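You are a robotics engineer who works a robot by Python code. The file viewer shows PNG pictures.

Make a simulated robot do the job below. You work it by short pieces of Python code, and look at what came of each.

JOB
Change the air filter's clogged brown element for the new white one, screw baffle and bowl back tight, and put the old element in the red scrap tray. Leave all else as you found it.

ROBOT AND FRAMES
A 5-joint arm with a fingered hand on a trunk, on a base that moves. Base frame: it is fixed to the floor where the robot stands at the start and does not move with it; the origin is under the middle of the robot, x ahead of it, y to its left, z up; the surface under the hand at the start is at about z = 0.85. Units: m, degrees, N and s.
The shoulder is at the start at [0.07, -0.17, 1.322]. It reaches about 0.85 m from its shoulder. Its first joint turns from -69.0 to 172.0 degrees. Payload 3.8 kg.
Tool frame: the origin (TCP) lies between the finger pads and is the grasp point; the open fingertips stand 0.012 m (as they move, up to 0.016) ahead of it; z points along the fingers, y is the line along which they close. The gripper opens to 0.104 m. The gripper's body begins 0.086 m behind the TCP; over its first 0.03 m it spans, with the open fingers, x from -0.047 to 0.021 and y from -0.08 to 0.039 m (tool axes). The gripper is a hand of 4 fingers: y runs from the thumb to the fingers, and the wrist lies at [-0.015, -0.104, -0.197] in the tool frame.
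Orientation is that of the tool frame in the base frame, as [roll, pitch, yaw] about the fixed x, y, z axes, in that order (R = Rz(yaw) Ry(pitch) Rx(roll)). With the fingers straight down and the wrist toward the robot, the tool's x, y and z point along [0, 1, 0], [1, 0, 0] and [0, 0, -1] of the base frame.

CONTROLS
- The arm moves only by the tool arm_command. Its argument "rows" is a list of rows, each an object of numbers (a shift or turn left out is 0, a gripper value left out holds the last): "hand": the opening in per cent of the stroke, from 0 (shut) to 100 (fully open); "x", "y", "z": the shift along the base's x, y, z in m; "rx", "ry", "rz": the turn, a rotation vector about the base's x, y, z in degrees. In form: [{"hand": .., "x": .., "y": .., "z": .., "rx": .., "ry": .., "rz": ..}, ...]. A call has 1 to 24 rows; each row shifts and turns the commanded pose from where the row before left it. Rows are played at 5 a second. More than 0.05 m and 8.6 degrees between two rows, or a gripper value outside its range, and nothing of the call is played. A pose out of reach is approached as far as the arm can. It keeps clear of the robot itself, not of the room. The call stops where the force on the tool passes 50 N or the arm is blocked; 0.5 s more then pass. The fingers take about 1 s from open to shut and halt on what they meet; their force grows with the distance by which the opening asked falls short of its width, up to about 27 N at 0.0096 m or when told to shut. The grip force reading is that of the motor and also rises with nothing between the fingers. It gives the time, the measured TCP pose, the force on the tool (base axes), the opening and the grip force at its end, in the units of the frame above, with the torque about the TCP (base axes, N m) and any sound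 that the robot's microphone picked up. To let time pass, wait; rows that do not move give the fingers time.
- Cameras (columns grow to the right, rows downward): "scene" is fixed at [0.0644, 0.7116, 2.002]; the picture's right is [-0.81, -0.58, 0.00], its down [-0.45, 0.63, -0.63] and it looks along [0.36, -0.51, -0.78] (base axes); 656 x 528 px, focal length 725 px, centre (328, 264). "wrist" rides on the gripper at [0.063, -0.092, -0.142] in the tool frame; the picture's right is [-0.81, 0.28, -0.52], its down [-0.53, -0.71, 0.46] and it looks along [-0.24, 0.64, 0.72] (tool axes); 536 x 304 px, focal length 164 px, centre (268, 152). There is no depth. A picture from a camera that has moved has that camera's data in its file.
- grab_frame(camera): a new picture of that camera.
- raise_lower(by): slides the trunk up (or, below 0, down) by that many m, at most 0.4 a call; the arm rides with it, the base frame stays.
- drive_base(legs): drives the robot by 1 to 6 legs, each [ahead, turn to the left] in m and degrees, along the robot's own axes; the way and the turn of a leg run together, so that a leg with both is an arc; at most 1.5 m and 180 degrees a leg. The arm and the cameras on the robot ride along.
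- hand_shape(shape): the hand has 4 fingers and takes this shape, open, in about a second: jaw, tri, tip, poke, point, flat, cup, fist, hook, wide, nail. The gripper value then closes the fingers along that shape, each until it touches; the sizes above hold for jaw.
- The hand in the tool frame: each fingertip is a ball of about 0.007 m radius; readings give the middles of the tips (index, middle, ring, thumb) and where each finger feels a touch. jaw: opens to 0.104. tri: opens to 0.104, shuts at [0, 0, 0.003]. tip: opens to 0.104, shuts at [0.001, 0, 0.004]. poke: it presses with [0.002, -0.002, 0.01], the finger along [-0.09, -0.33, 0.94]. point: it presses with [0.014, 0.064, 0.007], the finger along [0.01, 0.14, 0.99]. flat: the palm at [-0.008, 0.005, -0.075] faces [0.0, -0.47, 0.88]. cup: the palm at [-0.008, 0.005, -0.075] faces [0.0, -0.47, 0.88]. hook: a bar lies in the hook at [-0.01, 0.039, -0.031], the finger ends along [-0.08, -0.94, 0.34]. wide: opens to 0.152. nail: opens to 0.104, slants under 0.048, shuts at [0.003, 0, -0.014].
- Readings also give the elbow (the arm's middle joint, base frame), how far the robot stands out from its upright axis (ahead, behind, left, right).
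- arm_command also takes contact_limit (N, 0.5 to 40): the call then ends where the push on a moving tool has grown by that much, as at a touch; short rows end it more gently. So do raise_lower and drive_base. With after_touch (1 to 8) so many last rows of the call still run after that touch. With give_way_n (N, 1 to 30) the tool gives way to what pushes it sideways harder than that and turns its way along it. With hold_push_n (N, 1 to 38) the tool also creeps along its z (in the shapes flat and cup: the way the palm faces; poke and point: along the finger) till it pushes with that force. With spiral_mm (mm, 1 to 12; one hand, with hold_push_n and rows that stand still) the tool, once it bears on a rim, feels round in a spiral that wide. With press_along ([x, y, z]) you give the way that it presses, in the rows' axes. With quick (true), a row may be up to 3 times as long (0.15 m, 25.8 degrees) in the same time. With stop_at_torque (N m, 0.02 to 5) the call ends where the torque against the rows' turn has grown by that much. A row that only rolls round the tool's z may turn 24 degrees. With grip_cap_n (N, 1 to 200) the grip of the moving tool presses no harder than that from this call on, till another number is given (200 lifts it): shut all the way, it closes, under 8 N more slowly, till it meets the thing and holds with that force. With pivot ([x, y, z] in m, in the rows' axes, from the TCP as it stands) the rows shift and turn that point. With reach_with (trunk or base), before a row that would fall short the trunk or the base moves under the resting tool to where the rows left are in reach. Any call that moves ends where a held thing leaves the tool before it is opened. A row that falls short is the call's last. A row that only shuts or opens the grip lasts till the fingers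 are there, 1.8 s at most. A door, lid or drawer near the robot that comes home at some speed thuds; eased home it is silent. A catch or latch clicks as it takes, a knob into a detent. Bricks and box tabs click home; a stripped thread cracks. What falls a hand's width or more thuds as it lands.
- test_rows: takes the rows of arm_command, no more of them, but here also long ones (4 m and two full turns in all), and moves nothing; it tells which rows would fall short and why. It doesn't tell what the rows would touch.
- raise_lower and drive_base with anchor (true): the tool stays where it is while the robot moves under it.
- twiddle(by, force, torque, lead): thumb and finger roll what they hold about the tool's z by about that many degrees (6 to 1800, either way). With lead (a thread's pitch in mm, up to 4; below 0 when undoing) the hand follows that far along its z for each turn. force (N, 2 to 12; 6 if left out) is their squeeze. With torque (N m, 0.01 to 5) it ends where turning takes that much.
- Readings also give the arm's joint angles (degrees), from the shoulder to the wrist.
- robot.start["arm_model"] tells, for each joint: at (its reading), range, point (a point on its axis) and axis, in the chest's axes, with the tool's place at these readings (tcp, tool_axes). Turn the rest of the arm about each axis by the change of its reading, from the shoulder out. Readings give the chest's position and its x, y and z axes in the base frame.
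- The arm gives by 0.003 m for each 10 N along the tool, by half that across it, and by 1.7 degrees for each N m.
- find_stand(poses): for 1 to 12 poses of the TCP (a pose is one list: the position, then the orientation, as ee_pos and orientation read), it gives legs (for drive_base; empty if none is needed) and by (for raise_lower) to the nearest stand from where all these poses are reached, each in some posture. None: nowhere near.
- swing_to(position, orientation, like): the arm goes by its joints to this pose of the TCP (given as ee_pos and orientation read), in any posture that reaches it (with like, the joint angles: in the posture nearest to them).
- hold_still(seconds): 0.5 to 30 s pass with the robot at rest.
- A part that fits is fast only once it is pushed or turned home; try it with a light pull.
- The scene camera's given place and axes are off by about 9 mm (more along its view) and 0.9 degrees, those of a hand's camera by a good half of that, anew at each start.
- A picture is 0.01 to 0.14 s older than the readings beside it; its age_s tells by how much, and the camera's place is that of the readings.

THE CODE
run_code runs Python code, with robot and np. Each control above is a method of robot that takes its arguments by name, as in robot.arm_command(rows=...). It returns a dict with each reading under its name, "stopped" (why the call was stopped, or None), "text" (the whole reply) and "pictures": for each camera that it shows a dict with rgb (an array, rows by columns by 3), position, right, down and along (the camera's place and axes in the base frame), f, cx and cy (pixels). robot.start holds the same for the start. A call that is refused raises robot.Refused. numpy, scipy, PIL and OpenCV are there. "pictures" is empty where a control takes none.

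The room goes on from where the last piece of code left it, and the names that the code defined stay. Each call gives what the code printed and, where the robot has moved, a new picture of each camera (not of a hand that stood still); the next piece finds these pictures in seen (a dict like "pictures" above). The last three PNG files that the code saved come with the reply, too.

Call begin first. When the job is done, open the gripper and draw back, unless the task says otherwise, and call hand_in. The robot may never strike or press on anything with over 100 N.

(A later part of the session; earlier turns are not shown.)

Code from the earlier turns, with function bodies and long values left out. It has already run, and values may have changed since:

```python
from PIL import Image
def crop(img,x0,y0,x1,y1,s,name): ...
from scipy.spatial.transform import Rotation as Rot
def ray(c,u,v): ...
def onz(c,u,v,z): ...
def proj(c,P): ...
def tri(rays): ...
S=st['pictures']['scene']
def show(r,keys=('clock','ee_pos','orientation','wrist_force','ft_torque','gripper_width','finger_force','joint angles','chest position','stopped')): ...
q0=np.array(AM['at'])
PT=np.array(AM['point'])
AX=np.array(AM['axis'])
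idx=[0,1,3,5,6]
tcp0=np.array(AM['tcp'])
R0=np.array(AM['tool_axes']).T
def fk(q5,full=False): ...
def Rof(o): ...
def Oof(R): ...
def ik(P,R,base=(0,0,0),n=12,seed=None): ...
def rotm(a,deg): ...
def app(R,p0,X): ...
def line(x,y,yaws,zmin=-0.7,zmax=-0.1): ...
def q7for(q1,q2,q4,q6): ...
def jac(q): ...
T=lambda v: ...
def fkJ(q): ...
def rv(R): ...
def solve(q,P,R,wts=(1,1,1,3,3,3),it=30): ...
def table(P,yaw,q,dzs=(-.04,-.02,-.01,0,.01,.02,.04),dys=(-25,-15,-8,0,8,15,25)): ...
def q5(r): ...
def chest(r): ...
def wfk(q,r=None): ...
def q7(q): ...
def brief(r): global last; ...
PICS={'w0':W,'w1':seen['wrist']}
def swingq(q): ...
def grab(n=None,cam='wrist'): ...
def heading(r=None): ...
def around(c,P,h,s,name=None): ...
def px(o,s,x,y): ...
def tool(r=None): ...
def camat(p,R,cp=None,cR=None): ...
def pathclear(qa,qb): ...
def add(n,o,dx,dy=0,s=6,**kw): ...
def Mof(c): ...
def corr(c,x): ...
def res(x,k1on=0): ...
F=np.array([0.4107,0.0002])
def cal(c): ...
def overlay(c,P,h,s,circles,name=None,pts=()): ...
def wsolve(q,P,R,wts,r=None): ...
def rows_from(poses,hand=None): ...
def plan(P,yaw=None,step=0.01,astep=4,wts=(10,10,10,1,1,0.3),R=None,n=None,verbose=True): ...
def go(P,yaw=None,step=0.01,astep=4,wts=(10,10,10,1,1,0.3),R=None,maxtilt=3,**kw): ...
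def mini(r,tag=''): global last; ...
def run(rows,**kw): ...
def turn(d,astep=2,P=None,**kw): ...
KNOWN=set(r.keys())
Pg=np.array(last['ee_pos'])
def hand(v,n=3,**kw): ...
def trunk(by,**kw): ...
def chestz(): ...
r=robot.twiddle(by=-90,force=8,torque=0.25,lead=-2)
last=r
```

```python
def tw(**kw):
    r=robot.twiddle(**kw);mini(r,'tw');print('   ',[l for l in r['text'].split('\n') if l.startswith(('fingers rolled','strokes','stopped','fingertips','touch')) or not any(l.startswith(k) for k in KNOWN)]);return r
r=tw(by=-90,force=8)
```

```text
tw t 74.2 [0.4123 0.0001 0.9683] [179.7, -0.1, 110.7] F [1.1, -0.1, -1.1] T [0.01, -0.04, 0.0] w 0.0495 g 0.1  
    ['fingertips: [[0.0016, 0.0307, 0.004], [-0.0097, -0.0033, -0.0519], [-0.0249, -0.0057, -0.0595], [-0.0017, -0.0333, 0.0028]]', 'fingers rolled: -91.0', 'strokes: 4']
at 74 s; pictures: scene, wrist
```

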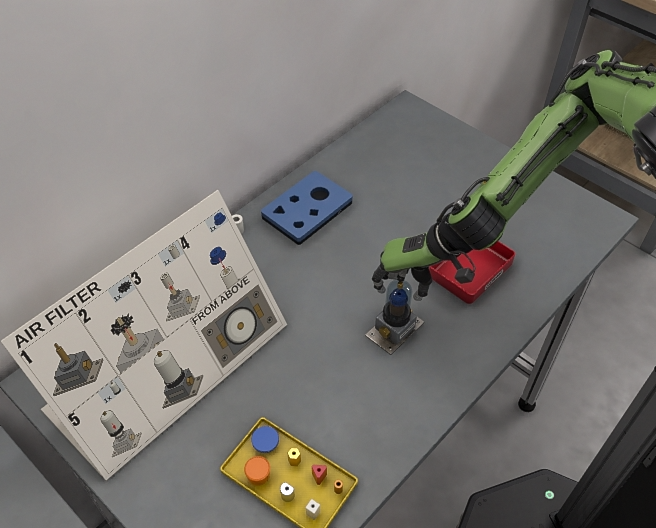

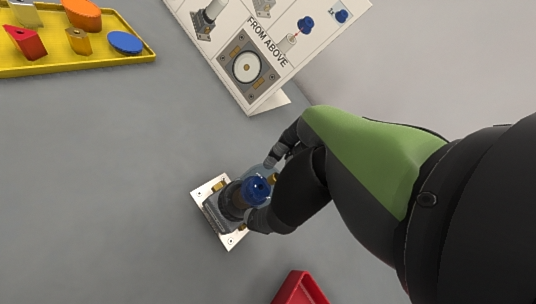

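```python
r=tw(by=-360,force=8,lead=-2)
grab('b1');grab('sb1','scene')
cs=[(*F,0.893,0.0255),(*F,0.907,0.0255),(*F,0.993,0.005)]
Image.fromarray(np.vstack([np.hstack([overlay(PICS[n],[*F,0.94],40,7,cs) for n in ns]) for ns in (('b0','b1'),('sb0','sb1'))])).save('a.png')
```

```text
tw t 77.0 [0.4122 0.0002 0.9683] [179.7, -0.1, 110.7] F [0.51, -0.01, 0.27] T [0.0, 0.0, 0.01] w 0.0404 g 7.9 the wrist has no room to roll 
    ['fingertips: [[-0.0003, 0.0268, 0.0042], [-0.0094, -0.0029, -0.0587], [-0.0247, -0.0044, -0.0658], [0.0002, -0.0287, 0.0033]]', 'touch: [[-0.0003, 0.0234, 0.0042], -, -, [0.0003, -0.0228, 0.0027]]', 'fingers rolled: 0.0', 'strokes: 0', 'stopped: the wrist has no room to roll']
at 77 s; pictures: scene, wrist, a.png
```

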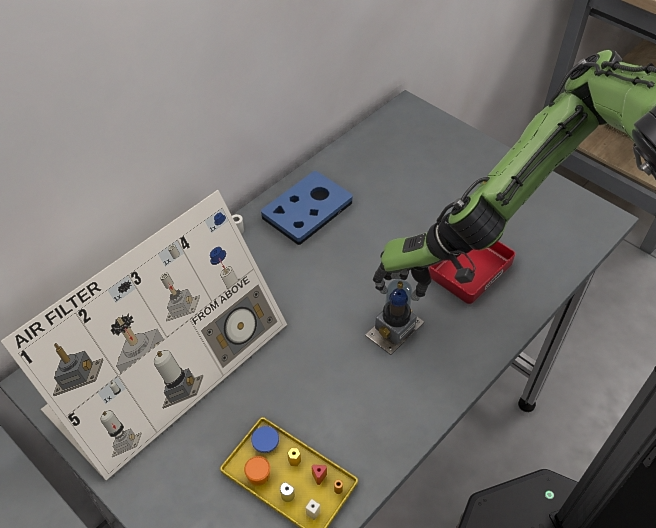

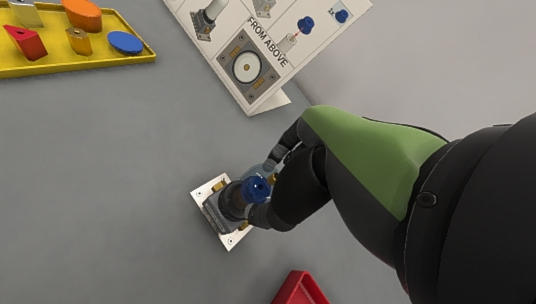

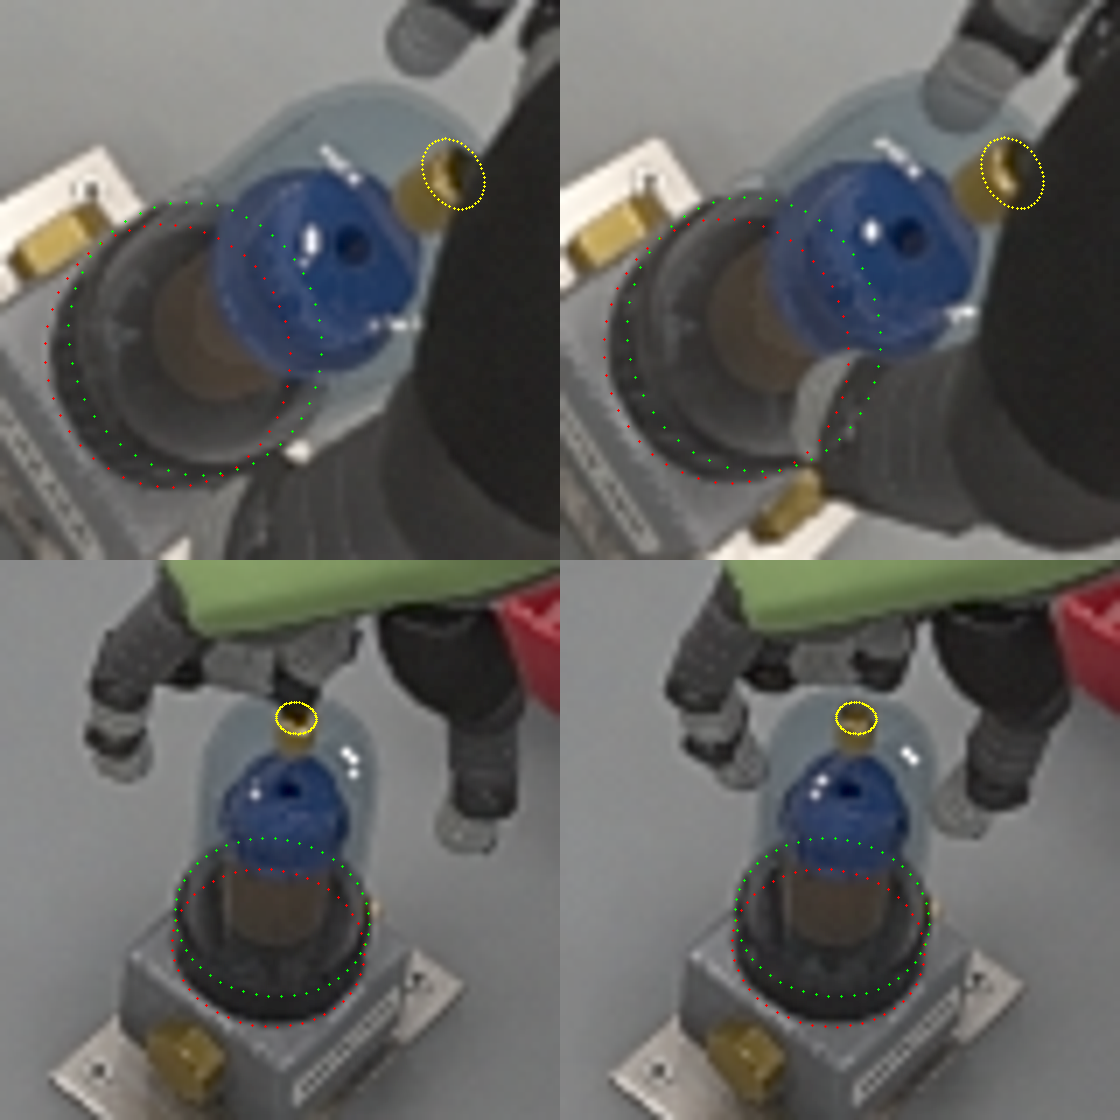

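```python
TOT=-91-12
r=tw(by=-270,force=8);TOT+=r['fingers rolled']
grab('b1');grab('sb1','scene')
def pulltest(dz=0.004,lim=4,cap=8):
    hand(0,2,grip_cap_n=cap);p,R=tool()
    rows,q,w=plan(p+[0,0,dz],None,0.001,verbose=False)
    r=run(rows+[{}]*2,contact_limit=lim);return p,r
p,r=pulltest()
Image.fromarray(np.vstack([np.hstack([overlay(PICS[n],[*F,0.94],40,7,cs) for n in ns]) for ns in (('b0','b1'),('sb0','sb1'))])).save('a.png')
```

```text
tw t 95.6 [0.4123 0.0001 0.9683] [179.7, -0.1, 110.7] F [0.0, 0.2, -0.3] T [-0.01, 0.05, 0.0] w 0.0495 g 0.1  
    ['fingertips: [[0.0, 0.032, 0.0043], [-0.0092, -0.0033, -0.0517], [-0.0254, -0.0058, -0.059], [0.0012, -0.0329, 0.0031]]', 'fingers rolled: -271.0', 'strokes: 9']
hand t 97.1 [0.4127 0.0004 0.9683] [179.7, -0.1, 110.7] F [0.49, -1.05, 1.37] T [0.0, 0.0, -0.03] w 0.0412 g 4.8  
 t 98.5 [0.4126 0.0006 0.9684] [179.8, 0.0, 110.6] F [-0.3, -2.0, -0.3] T [0.0, 0.01, -0.01] w 0.0407 g 7.9 stopped in row 4: the force on the tool changed by as much as was asked; the commanded pose now lies on the row's line, as far along as the tool got
at 98 s; pictures: scene, wrist, a.png
```

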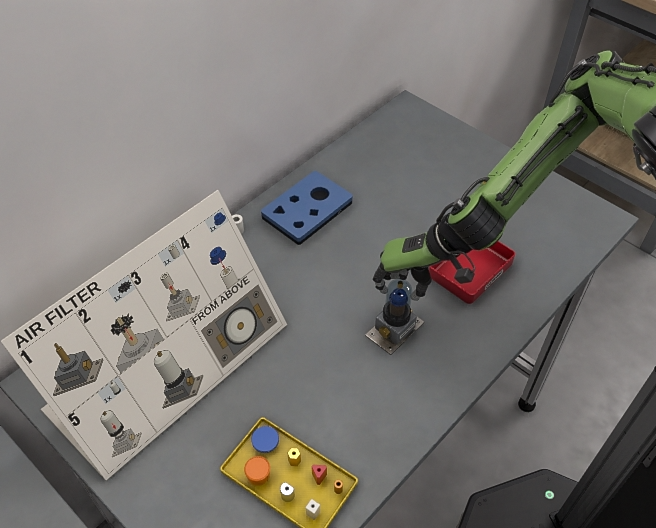

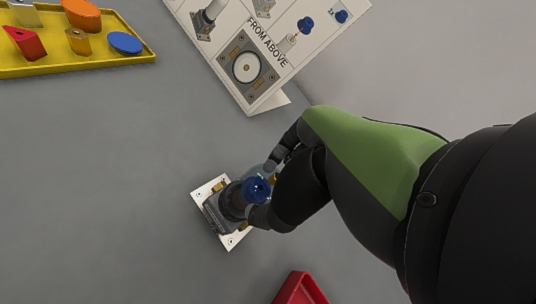

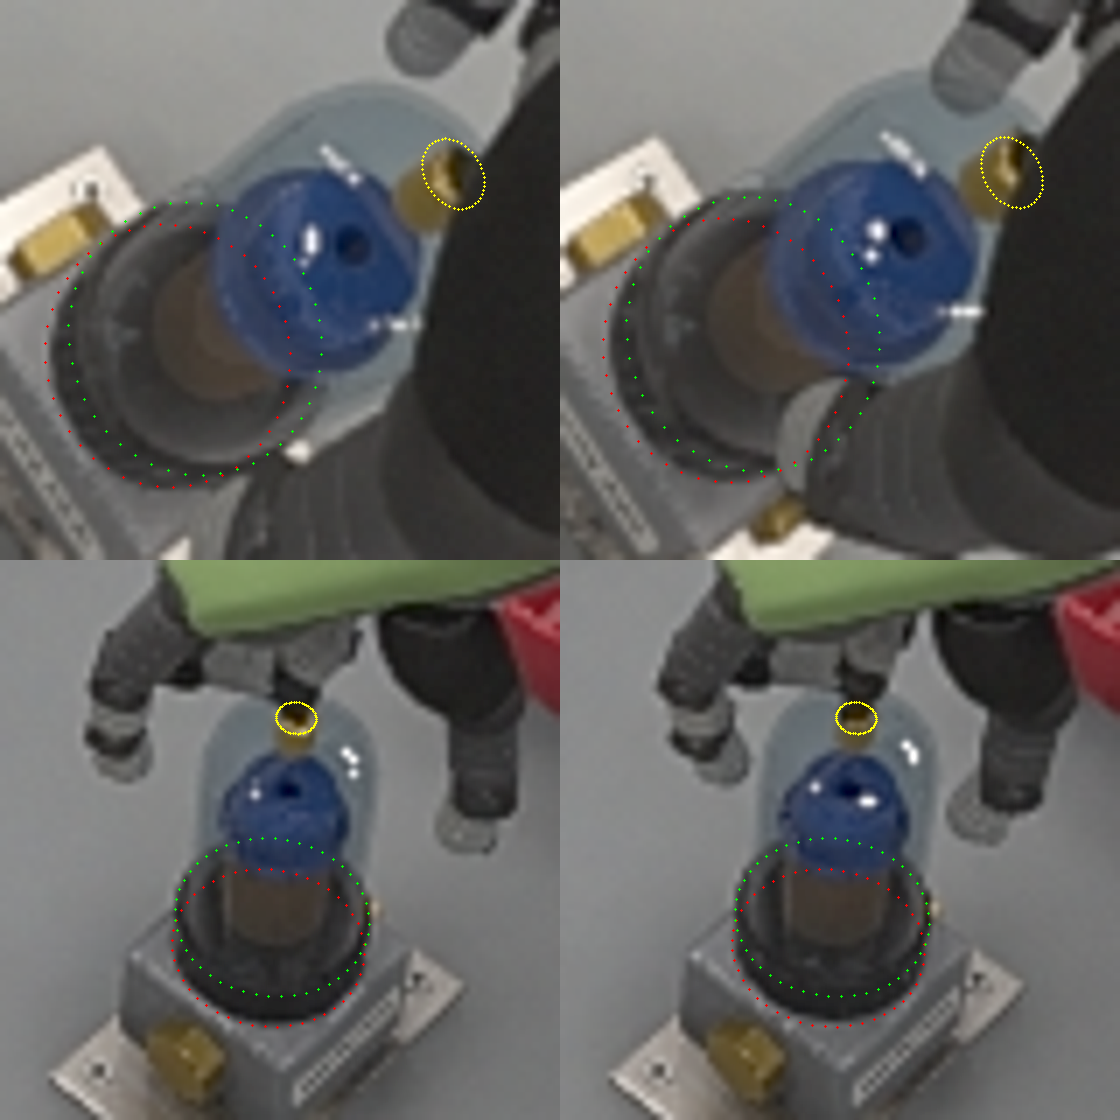

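```python
for k in range(3):
    r=tw(by=-270,force=8);TOT+=r['fingers rolled']
    grab('b2');grab('sb2','scene')
    p,r=pulltest();print('TOT',TOT,'rise',r['ee_pos'][2]-p[2])
    if not r['stopped'] and r['wrist_force'][2]>-2: break
Image.fromarray(np.vstack([np.hstack([overlay(PICS[n],[*F,0.94],40,7,cs) for n in ns]) for ns in (('b1','b2'),('sb1','sb2'))])).save('a.png')
```

```text
tw t 117.0 [0.4115 0.0013 0.9685] [179.7, 0.1, 110.6] F [0.3, 0.1, 0.6] T [0.01, 0.0, 0.03] w 0.0503 g 0.1  
    ['fingertips: [[0.0011, 0.031, 0.0042], [-0.009, -0.0029, -0.0518], [-0.0258, -0.0045, -0.059], [-0.0022, -0.0332, 0.0028]]', 'touch: [-, [-0.0039, 0.001, -0.0285], -, -]', 'fingers rolled: -269.0', 'strokes: 9']
hand t 118.5 [0.4114 0.0012 0.969 ] [179.7, 0.1, 110.6] F [0.07, -0.66, 2.29] T [0.03, 0.01, 0.02] w 0.0399 g 8.4  
 t 120.0 [0.4118 0.0003 0.9701] [179.7, 0.1, 110.6] F [-0.4, 0.5, -1.4] T [-0.03, 0.01, 0.03] w 0.0404 g 6.6 stopped in row 5: the force on the tool changed by as much as was asked; the commanded pose now lies on the row's line, as far along as the tool got 
TOT -643.0 rise 0.0010999999999999899
tw t 136.6 [0.4116 0.0003 0.9705] [179.7, 0.1, 110.6] F [-0.2, 0.3, -0.2] T [0.02, 0.0, 0.02] w 0.0496 g 0.0  
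    ['fingertips: [[0.0005, 0.0308, 0.0033], [-0.0092, -0.0024, -0.0508], [-0.0252, -0.0059, -0.059], [-0.0007, -0.0339, 0.0029]]', 'fingers rolled: -269.0', 'strokes: 8']
hand t 138.1 [0.4117 0.0005 0.9704] [179.7, 0.1, 110.6] F [-0.15, 0.21, 0.09] T [0.01, -0.01, -0.01] w 0.0406 g 8.1  
 t 139.7 [0.4115 0.0022 0.9733] [179.6, 0.1, 110.6] F [0.11, 0.43, -0.3] T [0.03, 0.0, 0.0] w 0.0406 g 7.9  
TOT -912.0 rise 0.0029000000000000137
at 140 s; pictures: scene, wrist, a.png
```

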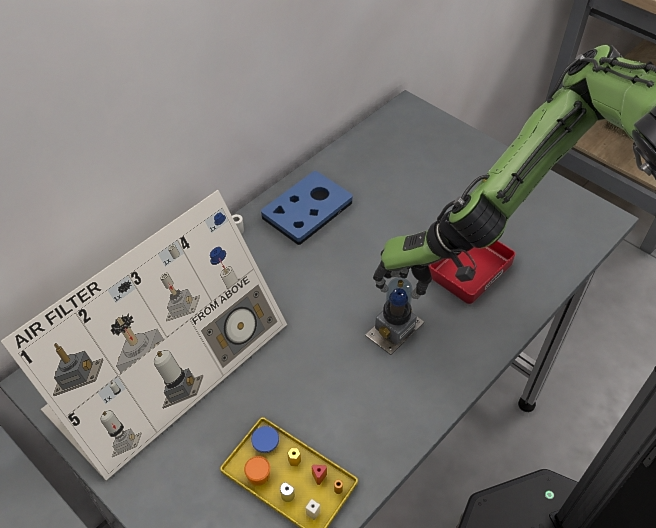

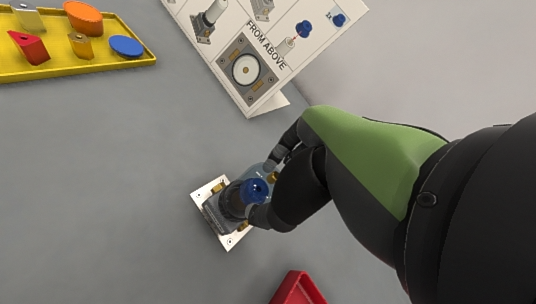

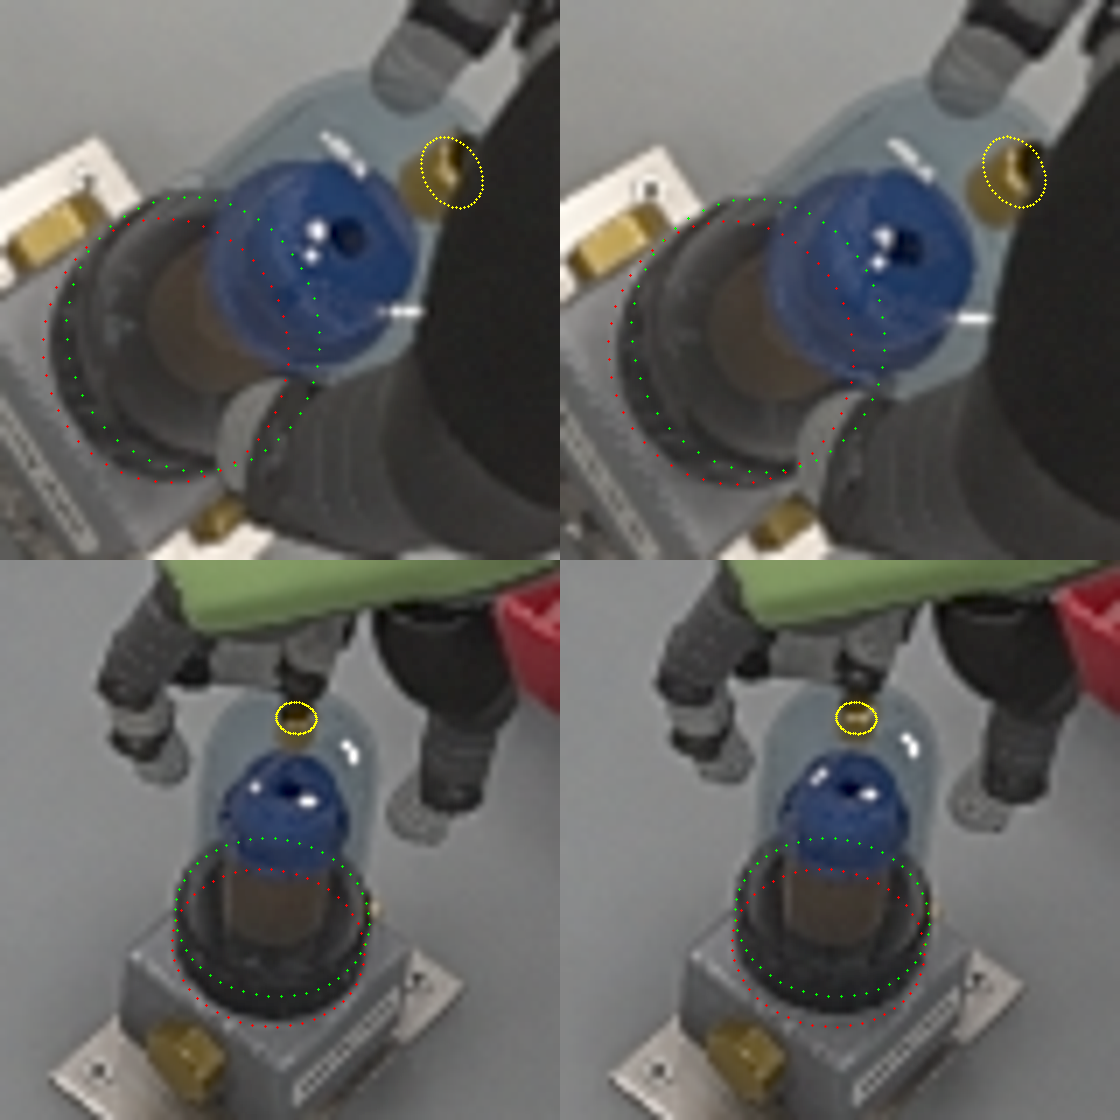

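```python
mini(robot.arm_command(rows=[{'hand':0}]*2,grip_cap_n=10))
trunk(0.021,contact_limit=3)
print(last['trunk travel left (down, up)'])
def scan(z,xs,ys,q=None):
    print('z',z,'xs',np.round(xs,2))
    for y in ys:
        s='%5.2f '%y
        for x in xs:
            qq=np.array([-52,73,126,-58,101.]) if q is None else q;yw=109
            for t in np.linspace(0.25,1,4):
                qq,e=wsolve(qq,[F[0]+(x-F[0])*t,F[1]+(y-F[1])*t,z],Rof([180,0,yw]),(10,10,10,1,1,0.02));yw=Oof(wfk(qq)[1])[2]
            s+=(' %4.0f(%3.0f,%3.0f,%3.0f)'%(yw,qq[0],qq[1],qq[2]) if np.abs(e[:5]).max()<0.3 else '         --       ')
        print(s)
scan(1.05,np.arange(0.33,0.54,0.04),np.arange(0.16,-0.25,-0.04))
```

```text
t 140.2 [0.4115 0.0022 0.9733] [179.6, 0.1, 110.6] F [0.02, 0.07, -0.59] T [0.02, 0.02, 0.01] w 0.039 g 9.9  
trunk t 142.3 [ 0.4123 -0.0002  0.9953] [179.6, 0.0, 110.6] F [0.2, 0.5, -1.0] T [-0.02, -0.02, 0.02] w 0.0403 g 10.0  
[-0.938, 0.002]
z 1.05 xs [0.33 0.37 0.41 0.45 0.49 0.53]
 0.16          --                --                --                --                --                --       
 0.12          --                --                --                --                --                --       
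 0.08          --                --                --                --                --                --       
 0.04          --         130(-51, 72,132)  129(-53, 82,126)  128(-54, 89,119)  130(-54, 94,111)  112(-65,111,107)
-0.00          --                --         106(-56, 81,130)         --                --                --       
-0.04          --          84(-52, 64,136)         --                --                --                --       
-0.08    59(-50, 51,140)         --                --                --                --                --       
-0.12          --                --                --                --                --                --       
-0.16          --                --                --                --                --                --       
-0.20          --                --                --                --                --                --       
-0.24          --                --                --                --                --                --
at 142 s; pictures: scene, wrist
```

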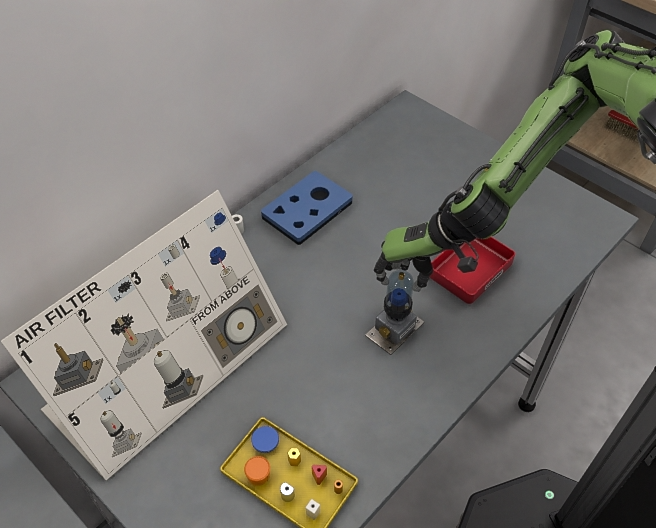

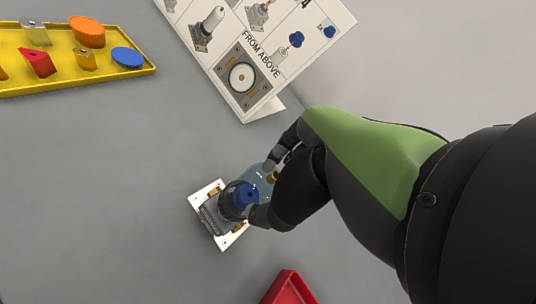

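```python
F=np.array([0.411,0.0])
go([*F,1.02],111,step=0.005,contact_limit=3)
go([*F,1.04],109,step=0.004,contact_limit=3,wts=(10,10,10,1,1,0.1))
go([*F,1.053],106.5,step=0.003,contact_limit=3,wts=(10,10,10,1,1,0.1))
c=grab('l1');s_=grab('sl1','scene')
p,R=tool();zb=p[2]-0.0745
cs2=[(p[0],p[1],zb,0.0255),(p[0],p[1],zb+0.1,0.005),(*F,0.963,0.0125)]
Image.fromarray(np.hstack([overlay(x,[*F,0.98],50,7,cs2) for x in (c,s_)])).save('a.png')
```

```text
plan n 5 q [-49.   66.6 124.3 -55.4  92.7] end err [ 0.   0.  -0.   0.   0.1 -0.3] worst [0.  0.  0.  0.1 0.2 0.3]
 t 143.8 [0.4095 0.0016 1.0207] [180.0, -0.1, 111.1] F [0.0, 0.2, -1.1] T [0.03, -0.01, 0.01] w 0.0402 g 9.6  
plan n 5 q [-52.4  74.  127.3 -59.3 103.3] end err [-0. -0.  0. -0. -0.  1.] worst [0. 0. 0. 0. 0. 1.]
 t 145.3 [ 0.4106 -0.0002  1.0389] [-179.9, -0.2, 108.0] F [0.3, -0.3, -0.3] T [0.0, -0.02, 0.02] w 0.0402 g 9.7  
plan n 5 q [-57.2  83.9 129.9 -62.5 116.6] end err [-0.  -0.   0.   0.  -0.   1.3] worst [0.  0.  0.  0.  0.  1.3]
 t 147.0 [0.4121 0.0004 1.0552] [179.9, 0.1, 105.4] F [-0.2, 0.1, -0.3] T [0.01, 0.02, 0.0] w 0.0402 g 9.8
at 147 s; pictures: scene, wrist, a.png
```

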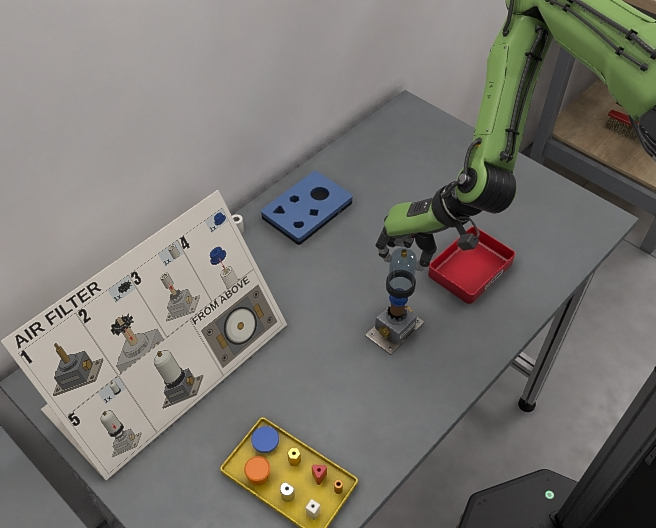

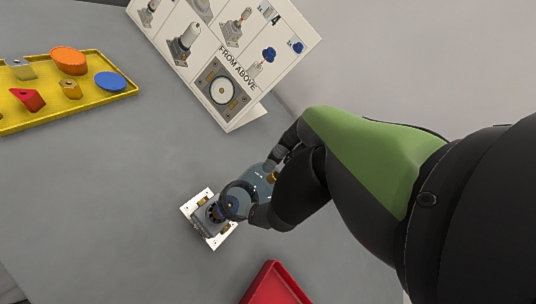

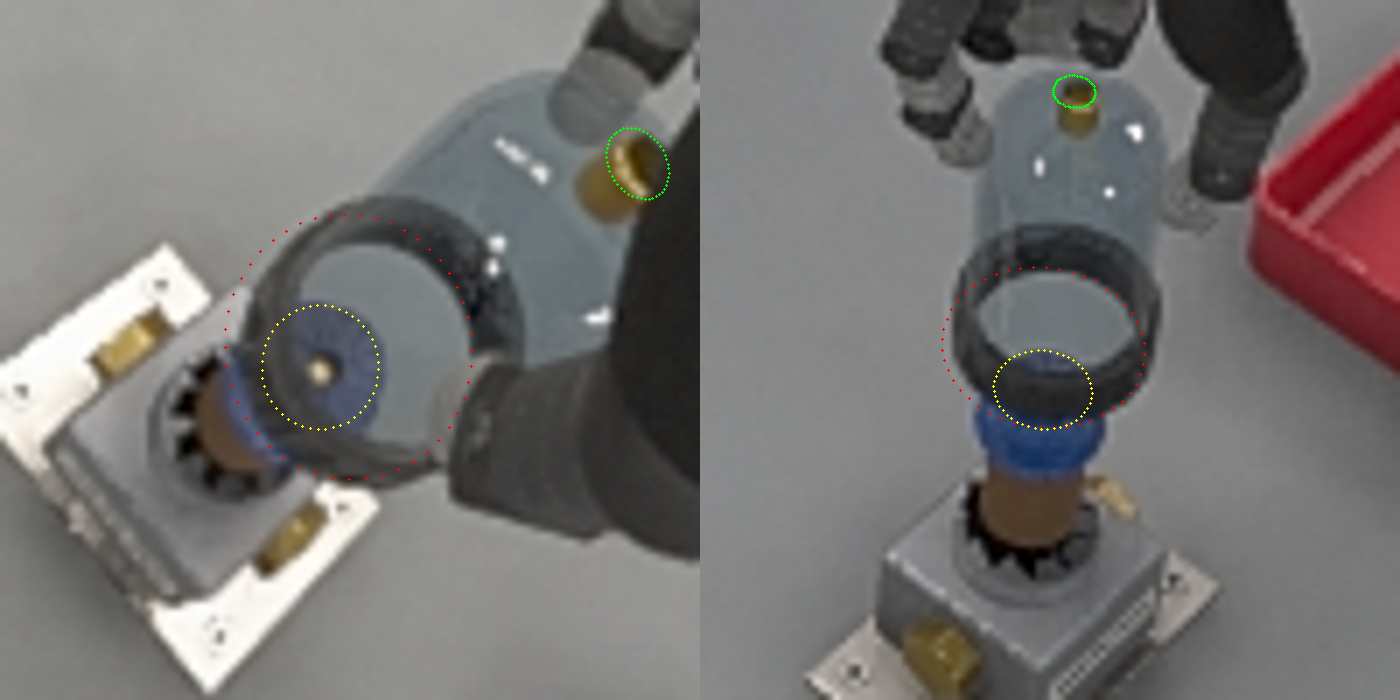

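```python
def drive(legs,**kw):
    r=robot.drive_base(legs=legs,**kw);mini(r,'drive');print('   base',r['chest position'],round(heading(),2));return r
drive([[0,24]])
trunk(-0.11,contact_limit=3)
c=grab('l2');s_=grab('sl2','scene')
p,R=tool();zb=p[2]-0.0745
cs2=[(p[0],p[1],zb,0.0255),(p[0],p[1],zb+0.1,0.005),(p[0],p[1],0.85,0.0255)]
Image.fromarray(np.hstack([overlay(x,p-[0,0,0.04],50,7,cs2) for x in (c,s_)])).save('a.png')
```

```text
drive t 149.4 [0.3911 0.1419 1.0559] [179.9, 0.2, 121.8] F [-0.8, 0.1, -1.1] T [0.02, 0.01, 0.02] w 0.0 g 9.6 stopped in leg 1: the held thing left the tool; the commanded pose is now the measured one ['heard: thud']
   base [-0.0846, 0.0005, 1.4846] 70.74
trunk t 157.1 [0.3912 0.1399 0.9464] [179.9, 0.2, 121.8] F [-0.1, -0.4, -0.4] T [0.01, -0.04, 0.04] w 0.0 g 10.3
at 159 s; pictures: scene, wrist, a.png
```

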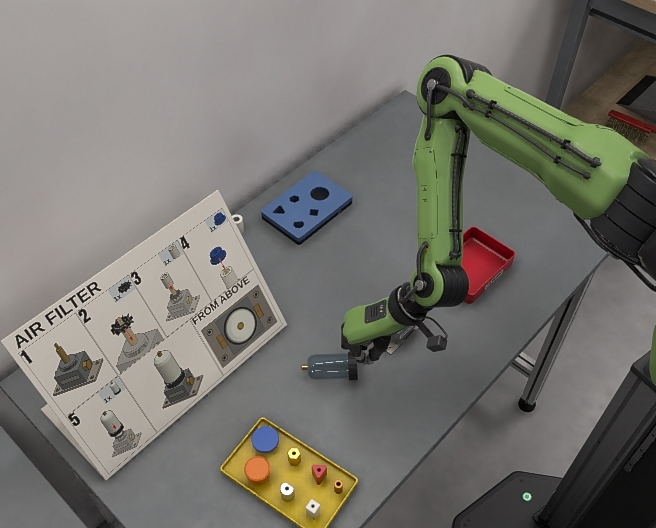

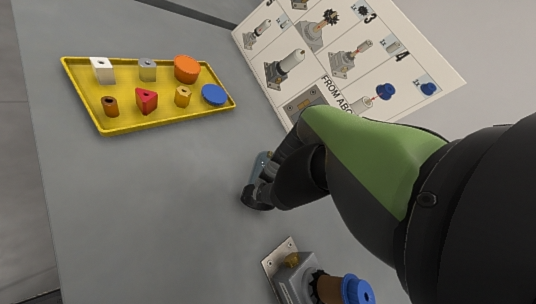

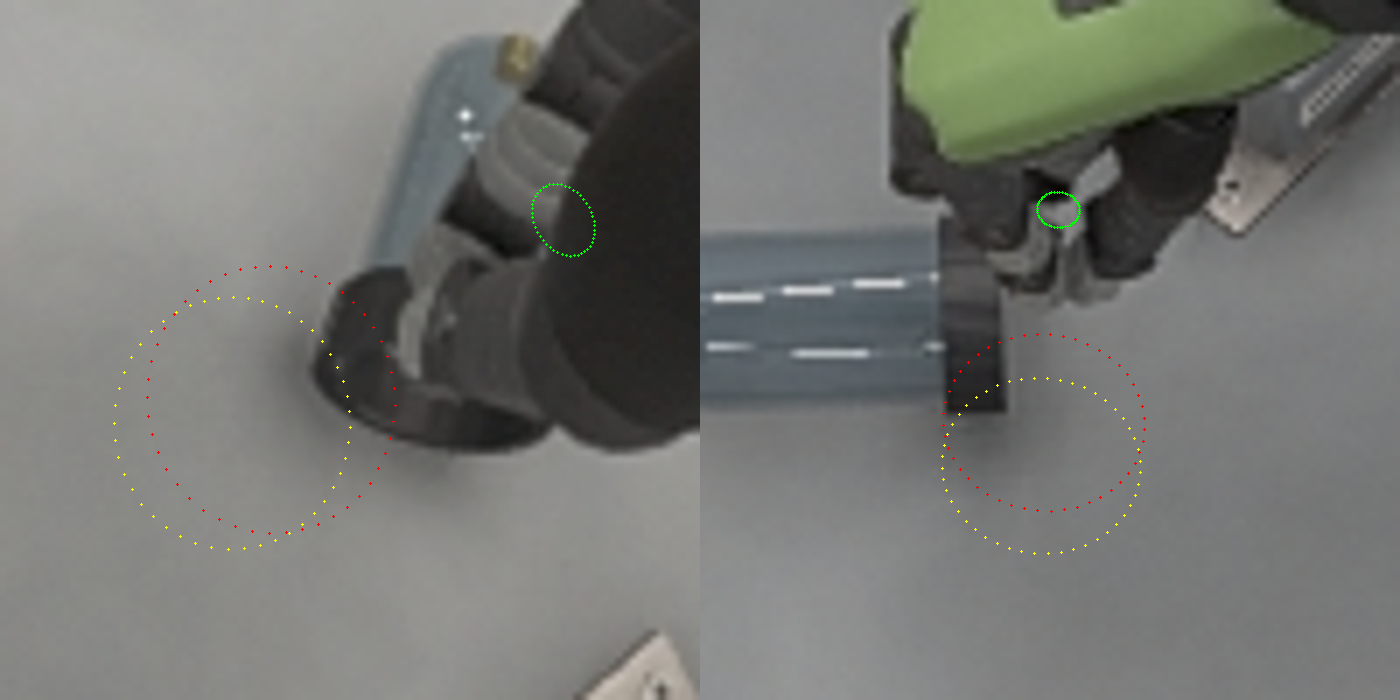

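```python
def chk(r):
    assert not r['stopped'],r['stopped']
    return r
trunk(1.485-chestz())
r=robot.hand_shape(shape='tri');mini(r)
c=grab('d1');s_=grab('sd1','scene')
Image.fromarray(np.hstack([around(cal(x),[0.45,0.165,0.875],50,7) for x in (c,s_)])).save('a.png')
```

```text
trunk t 162.3 [0.392  0.1402 1.0546] [179.9, 0.2, 121.7] F [0.2, -0.1, 0.0] T [0.0, 0.03, 0.02] w 0.0 g 10.5  
 t 163.4 [0.3916 0.1405 1.0549] [179.9, 0.2, 121.7] F [0.4, 0.5, 0.4] T [0.01, 0.03, -0.01] w 0.0977 g 0.0  
None origin 184 138 scale 7
None origin 278 324 scale 7
at 164 s; pictures: scene, wrist, a.png
```

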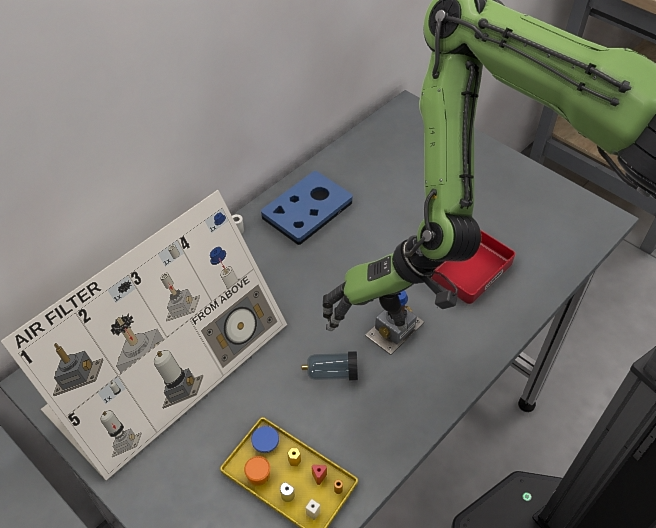

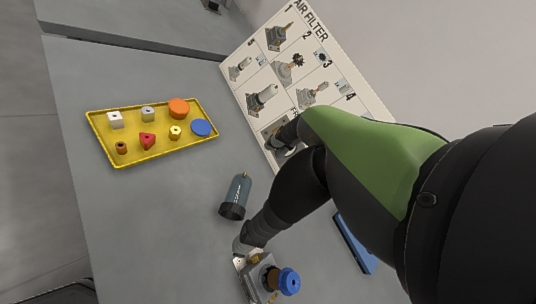

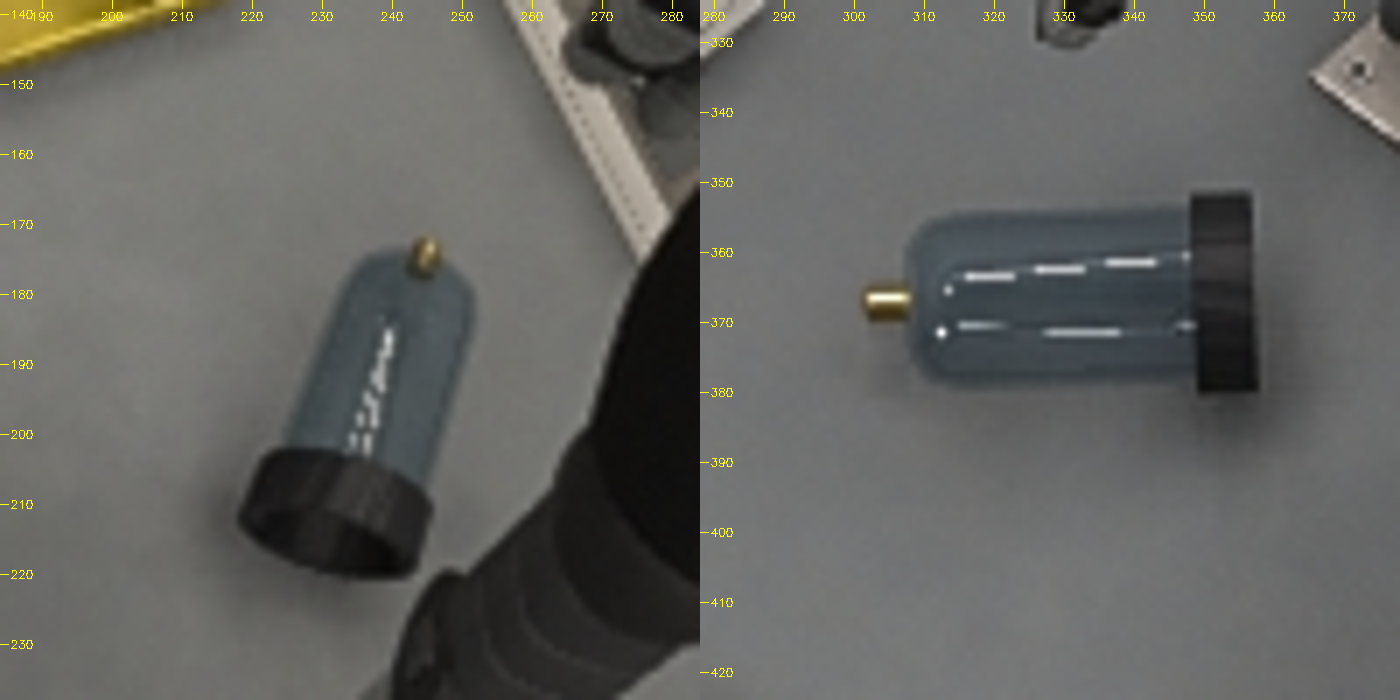

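```python
cw,cs_=cal(PICS['d1']),cal(PICS['sd1'])
for nm,a,b,z in (('tip',(245.0,173.0),(301.3,367.5),0.872),('col',(231,215.3),(357.3,365.6),0.8755)):
    print(nm,tri([ray(cw,*a),ray(cs_,*b)]),onz(cw,*a,z),onz(cs_,*b,z))
```

```text
tip (array([0.4974, 0.1802, 0.8697]), [np.float64(0.0012305676430126118), np.float64(0.001230567643012628)]) [0.4946 0.1803 0.872 ] [0.4977 0.1806 0.872 ]
col (array([0.4156, 0.1218, 0.8767]), [np.float64(0.0005632820177017815), np.float64(0.0005632820177015252)]) [0.4154 0.1219 0.8755] [0.4165 0.121  0.8755]
at 164 s; pictures: none, as the robot has not moved
```

```python
Sc=cal(S)
p1,d1=ray(Sc,566,325);p2,d2=ray(Sc,599,250)
print('chest corner',tri([(p1,d1),(p2-[0,0,0.1615],d2)]))
print('table',[onz(Sc,u,v,0.85) for u,v in [(405,90),(638,218),(582,283),(360,527),(0,380)]])
print('board foot',[onz(Sc,u,v,0.85) for u,v in [(287,325),(107,479),(41,409)]])
w5=cal(PICS['w5']);w3=cal(PICS['w3'])
print('board top right',tri([ray(Sc,218,190),ray(w5,322,88)]))
print('board foot rear right',onz(w3,160,96,0.85))
print('tray',[onz(Sc,u,v,0.875) for u,v in [(472,226),(516,254),(471,296),(428,266)]])
print('blue',[onz(Sc,u,v,0.87) for u,v in [(318,170),(353,195),(298,239),(261,213)]])
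print('yellow',[onz(Sc,u,v,0.86) for u,v in [(263,417),(358,478),(221,468)]])
print('leg foot',onz(Sc,527,408,0.0),'base corners',[onz(Sc,u,v,0.2) for u,v in [(455,466),(532,453)]])
print('other table',[onz(Sc,u,v,0.85) for u,v in [(0,385),(115,527),(0,420),(85,527)]])
```

```text
chest corner (array([0.1253, 0.0489, 1.1647]), [np.float64(0.00020829677600642526), np.float64(0.00020829677600647486)])
table [array([ 0.7768, -0.6348,  0.85  ]), array([ 0.1353, -0.5462,  0.85  ]), array([ 0.1636, -0.3102,  0.85  ]), array([0.2565, 0.3506, 0.85  ]), array([0.9375, 0.5067, 0.85  ])]
board foot [array([0.5847, 0.1107, 0.85  ]), array([0.6416, 0.5261, 0.85  ]), array([0.831 , 0.5029, 0.85  ])]
board top right (array([0.7285, 0.0958, 1.1197]), [np.float64(0.00014749242161451182), np.float64(0.0001474924216145146)])
board foot rear right [0.7762 0.0883 0.85  ]
tray [array([ 0.4088, -0.2977,  0.875 ]), array([ 0.2998, -0.2812,  0.875 ]), array([ 0.3238, -0.135 ,  0.875 ]), array([ 0.4295, -0.1517,  0.875 ])]
blue [array([ 0.7738, -0.2534,  0.87  ]), array([ 0.6655, -0.2337,  0.87  ]), array([ 0.6874, -0.0628,  0.87  ]), array([ 0.7961, -0.0763,  0.87  ])]
yellow [array([0.4975, 0.2928, 0.86  ]), array([0.3018, 0.2891, 0.86  ]), array([0.4964, 0.4055, 0.86  ])]
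leg foot [ 0.1827 -0.5064  0.    ] base corners [array([ 0.2508, -0.1236,  0.2   ]), array([ 0.1025, -0.2725,  0.2   ])]
other table [array([0.9291, 0.5134, 0.85  ]), array([0.5732, 0.5744, 0.85  ]), array([0.8729, 0.5586, 0.85  ]), array([0.6121, 0.6018, 0.85  ])]
at 164 s; pictures: none, as the robot has not moved
```

```python
def vfk(Q):
    n=len(Q);R=np.tile(np.eye(3),(n,1,1));t=np.zeros((n,3));pts=[]
    for k,i in enumerate(idx):
        Ri=rotm(AX[i],Q[:,k]-q0[i]);pts.append(R@PT[i]+t)
        t=np.einsum('nij,nj->ni',R,PT[i]-Ri@PT[i])+t;R=R@Ri
    return R@tcp0+t,R@R0,pts
rng=np.random.default_rng(3);N=500000
Q=np.c_[rng.uniform(-60,120,N),rng.uniform(-18,140,N),rng.uniform(15,136,N),rng.uniform(-105,105,N),np.zeros(N)]
_,Ra_,_=vfk(Q);Q[:,4]=90;_,Rb2,_=vfk(Q);Q[:,4]=180;_,Rc2,_=vfk(Q)
c0=(Ra_[:,2,1]+Rc2[:,2,1])/2;A_=Ra_[:,2,1]-c0;B_=Rb2[:,2,1]-c0;M_=np.hypot(A_,B_);ok=M_>abs(c0)
QQ=[]
for sg in (1,-1):
    Qs=Q.copy();Qs[:,4]=(np.degrees(np.arctan2(B_,A_)+sg*np.arccos(np.clip(-c0/M_,-1,1)))+180)%360-180
    QQ.append(Qs[ok&(abs(Qs[:,4])<162)])
QQ=np.vstack(QQ);PP,RR,pts=vfk(QQ)
k=(RR[:,2,2]<-0.2)&(PP[:,2]<-0.25)&(PP[:,2]>-0.61)&(PP[:,0]>0.15)
QQ,PP,RR=QQ[k],PP[k],RR[k];EL,WR=pts[2][k],pts[3][k];print(len(QQ),abs(RR[:,2,1]).max())
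# obstacle cloud
def quad(a,b,c,n=14): return np.array([a+(b-a)*u+(c-a)*v for u in np.linspace(0,1,n*2) for v in np.linspace(0,1,n)])
BOARD=quad(np.array([0.5847,0.1107,0.85]),np.array([0.6416,0.5261,0.85]),np.array([0.7285,0.0958,1.1197]))
FIL=np.array([[F[0]+r_*np.cos(t),F[1]+r_*np.sin(t),z] for z,r_ in ((0.86,.05),(0.89,.04),(0.92,.02),(0.95,.017),(0.963,.013)) for t in np.linspace(0,6.28,12)])
YEL=quad(np.array([0.4975,0.2928,0.89]),np.array([0.3018,0.2891,0.89]),np.array([0.4964,0.4055,0.89]),6)
from scipy.spatial import cKDTree
OB=cKDTree(np.vstack([BOARD,FIL,YEL]))
SPH=np.array([[0,0.05,-0.0,0.012],[0,-0.05,0,0.012],[-0.01,0.045,-0.04,0.025],[0,-0.05,-0.045,0.02],[-0.012,0.0,-0.08,0.036],[-0.012,-0.04,-0.11,0.04],[-0.015,-0.075,-0.155,0.042],[-0.015,-0.104,-0.197,0.05],[0.068,-0.092,-0.142,0.028]])
def spheres(p,R,el,wr,sh):
    S_=[(p+R@s[:3],s[3]) for s in SPH]
    S_+=[(wr+(el-wr)*t,0.05) for t in (0.25,0.5,0.75)]+[(el+(sh-el)*t,0.06) for t in (0,0.33,0.66)]
    return S_
def clear(S_):
    P=np.array([s[0] for s in S_]);r_=np.array([s[1] for s in S_])
    return min((OB.query(P)[0]-r_).min(),(P[2:,2]-r_[2:]-0.85).min())
COL=np.array([0.4157,0.1217,0.8755]);TIP=np.array([0.4965,0.1803,0.871]);a_=(TIP-COL)/np.linalg.norm(TIP-COL);G=COL+a_*0.052
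zh=RR[:,:2,2];alpha=np.degrees(np.arcsin(np.linalg.norm(zh,axis=1)))
hd=(np.degrees(np.arctan2(-a_[1],-a_[0])-np.arctan2(zh[:,1],zh[:,0]))+180)%360-180
c_,s2=np.cos(np.radians(hd)),np.sin(np.radians(hd))
bx=G[0]-(c_*PP[:,0]-s2*PP[:,1]);by=G[1]-(s2*PP[:,0]+c_*PP[:,1])
k=np.where((alpha>12)&(alpha<50)&(bx<0.206+0.14*by-0.17)&(by>-0.2)&(by<0.45)&(hd>-70)&(hd<110))[0];print(len(k))
res_=[]
for i in k[:6000]:
    Rb=Rot.from_euler('z',hd[i],degrees=True).as_matrix();o_=np.array([bx[i],by[i],G[2]-PP[i,2]])
    cl=clear(spheres(G,Rb@RR[i],o_+Rb@EL[i],o_+Rb@WR[i],o_+Rb@PT[1]))
    res_.append((cl,i,alpha[i],bx[i],by[i],hd[i],o_[2],np.sign((Rb@RR[i])[:,0]@a_)))
res_=np.array(res_)
for lo_,hi_ in ((12,20),(20,30),(30,40),(40,50)):
    m=res_[(res_[:,2]>lo_)&(res_[:,2]<hi_)&(res_[:,0]>0.02)];print(lo_,hi_,len(m))
    m=m[np.argsort(np.hypot(m[:,3]+0.085,m[:,4]))][:6]
    for x in m: print('  ',np.round(x,3),np.round(QQ[int(x[1])]))
```

```text
84756 2.1607687960569498e-15
828
12 20 215
   [  0.033 549.     19.11   -0.098   0.014  59.43    1.169  -1.   ] [-56. 123.  76.  65.  76.]
   [    0.035 21075.       12.074    -0.075    -0.018    64.99      1.234
    -1.   ] [-58. 115.  84.  48.  69.]
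   [    0.039 55274.       18.098    -0.105     0.014    70.646     1.449
     1.   ] [  13.   30.   57. -102.  104.]
   [    0.034 34261.       16.56     -0.119     0.019    56.87      1.133
    -1.   ] [-53. 126.  74.  69.  76.]
   [    0.033 31992.       19.391    -0.125     0.001    62.617     1.155
    -1.   ] [-56. 121.  68.  72.  77.]
   [   0.033 1884.      19.141   -0.097   -0.04    68.46     1.196   -1.   ] [-58. 116.  73.  63.  77.]
20 30 277
   [    0.031 32939.       22.815    -0.081     0.015    56.857     1.131
    -1.   ] [-52. 127.  79.  69.  81.]
   [    0.032 10108.       20.776    -0.093    -0.021    67.624     1.204
    -1.   ] [-59. 116.  73.  64.  76.]
   [    0.031 20550.       22.621    -0.067    -0.016    59.214     1.127
    -1.   ] [-50. 127.  82.  66.  84.]
   [    0.038 64453.       26.92     -0.109    -0.033    76.511     1.434
     1.   ] [  25.   32.   36. -101.   97.]
   [    0.03  21774.       26.172    -0.093     0.042    55.856     1.127
    -1.   ] [-55. 127.  74.  76.  81.]
   [    0.031 11896.       23.985    -0.047    -0.021    66.71      1.215
    -1.   ] [-59. 117.  82.  58.  78.]
30 40 172
   [    0.031 40515.       37.325    -0.074     0.001    78.415     1.46
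     1.   ] [ 28.  31.  19. -96.  93.]
   [    0.031 70107.       37.084    -0.073     0.015    76.11      1.46
     1.   ] [ 25.  30.  27. -99.  93.]
   [    0.038 44500.       30.243    -0.112     0.009    75.207     1.449
     1.   ] [ 25.  32.  31. -97.  94.]
   [    0.037 76534.       31.538    -0.114    -0.017    76.472     1.422
     1.   ] [  27.   33.   32. -102.   93.]
   [    0.034 74362.       35.557    -0.073     0.031    75.649     1.48
     1.   ] [ 24.  29.  24. -95.  94.]
   [    0.037 40950.       33.582    -0.068     0.032    72.292     1.46
     1.   ] [  18.   28.   43. -105.   95.]
40 50 23
   [    0.025 65248.       40.008    -0.068    -0.016    79.379     1.441
     1.   ] [  30.   31.   20. -101.   91.]
   [    0.025 69000.       40.41     -0.154     0.098    71.539     1.39
     1.   ] [  25.   39.   31. -104.   79.]
   [    0.023 62656.       41.196    -0.098     0.14     68.161     1.458
     1.   ] [  17.   33.   35. -100.   84.]
   [    0.025 76604.       40.239    -0.232     0.15     73.952     1.316
     1.   ] [ 31.  51.  19. -97.  68.]
   [    0.021 42322.       42.619    -0.251     0.145    76.013     1.252
     1.   ] [  32.   57.   22. -105.   62.]
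   [    0.025 65805.       40.335    -0.153     0.221    65.856     1.441
     1.   ] [ 19.  39.  24. -89.  77.]
at 164 s; pictures: none, as the robot has not moved
```

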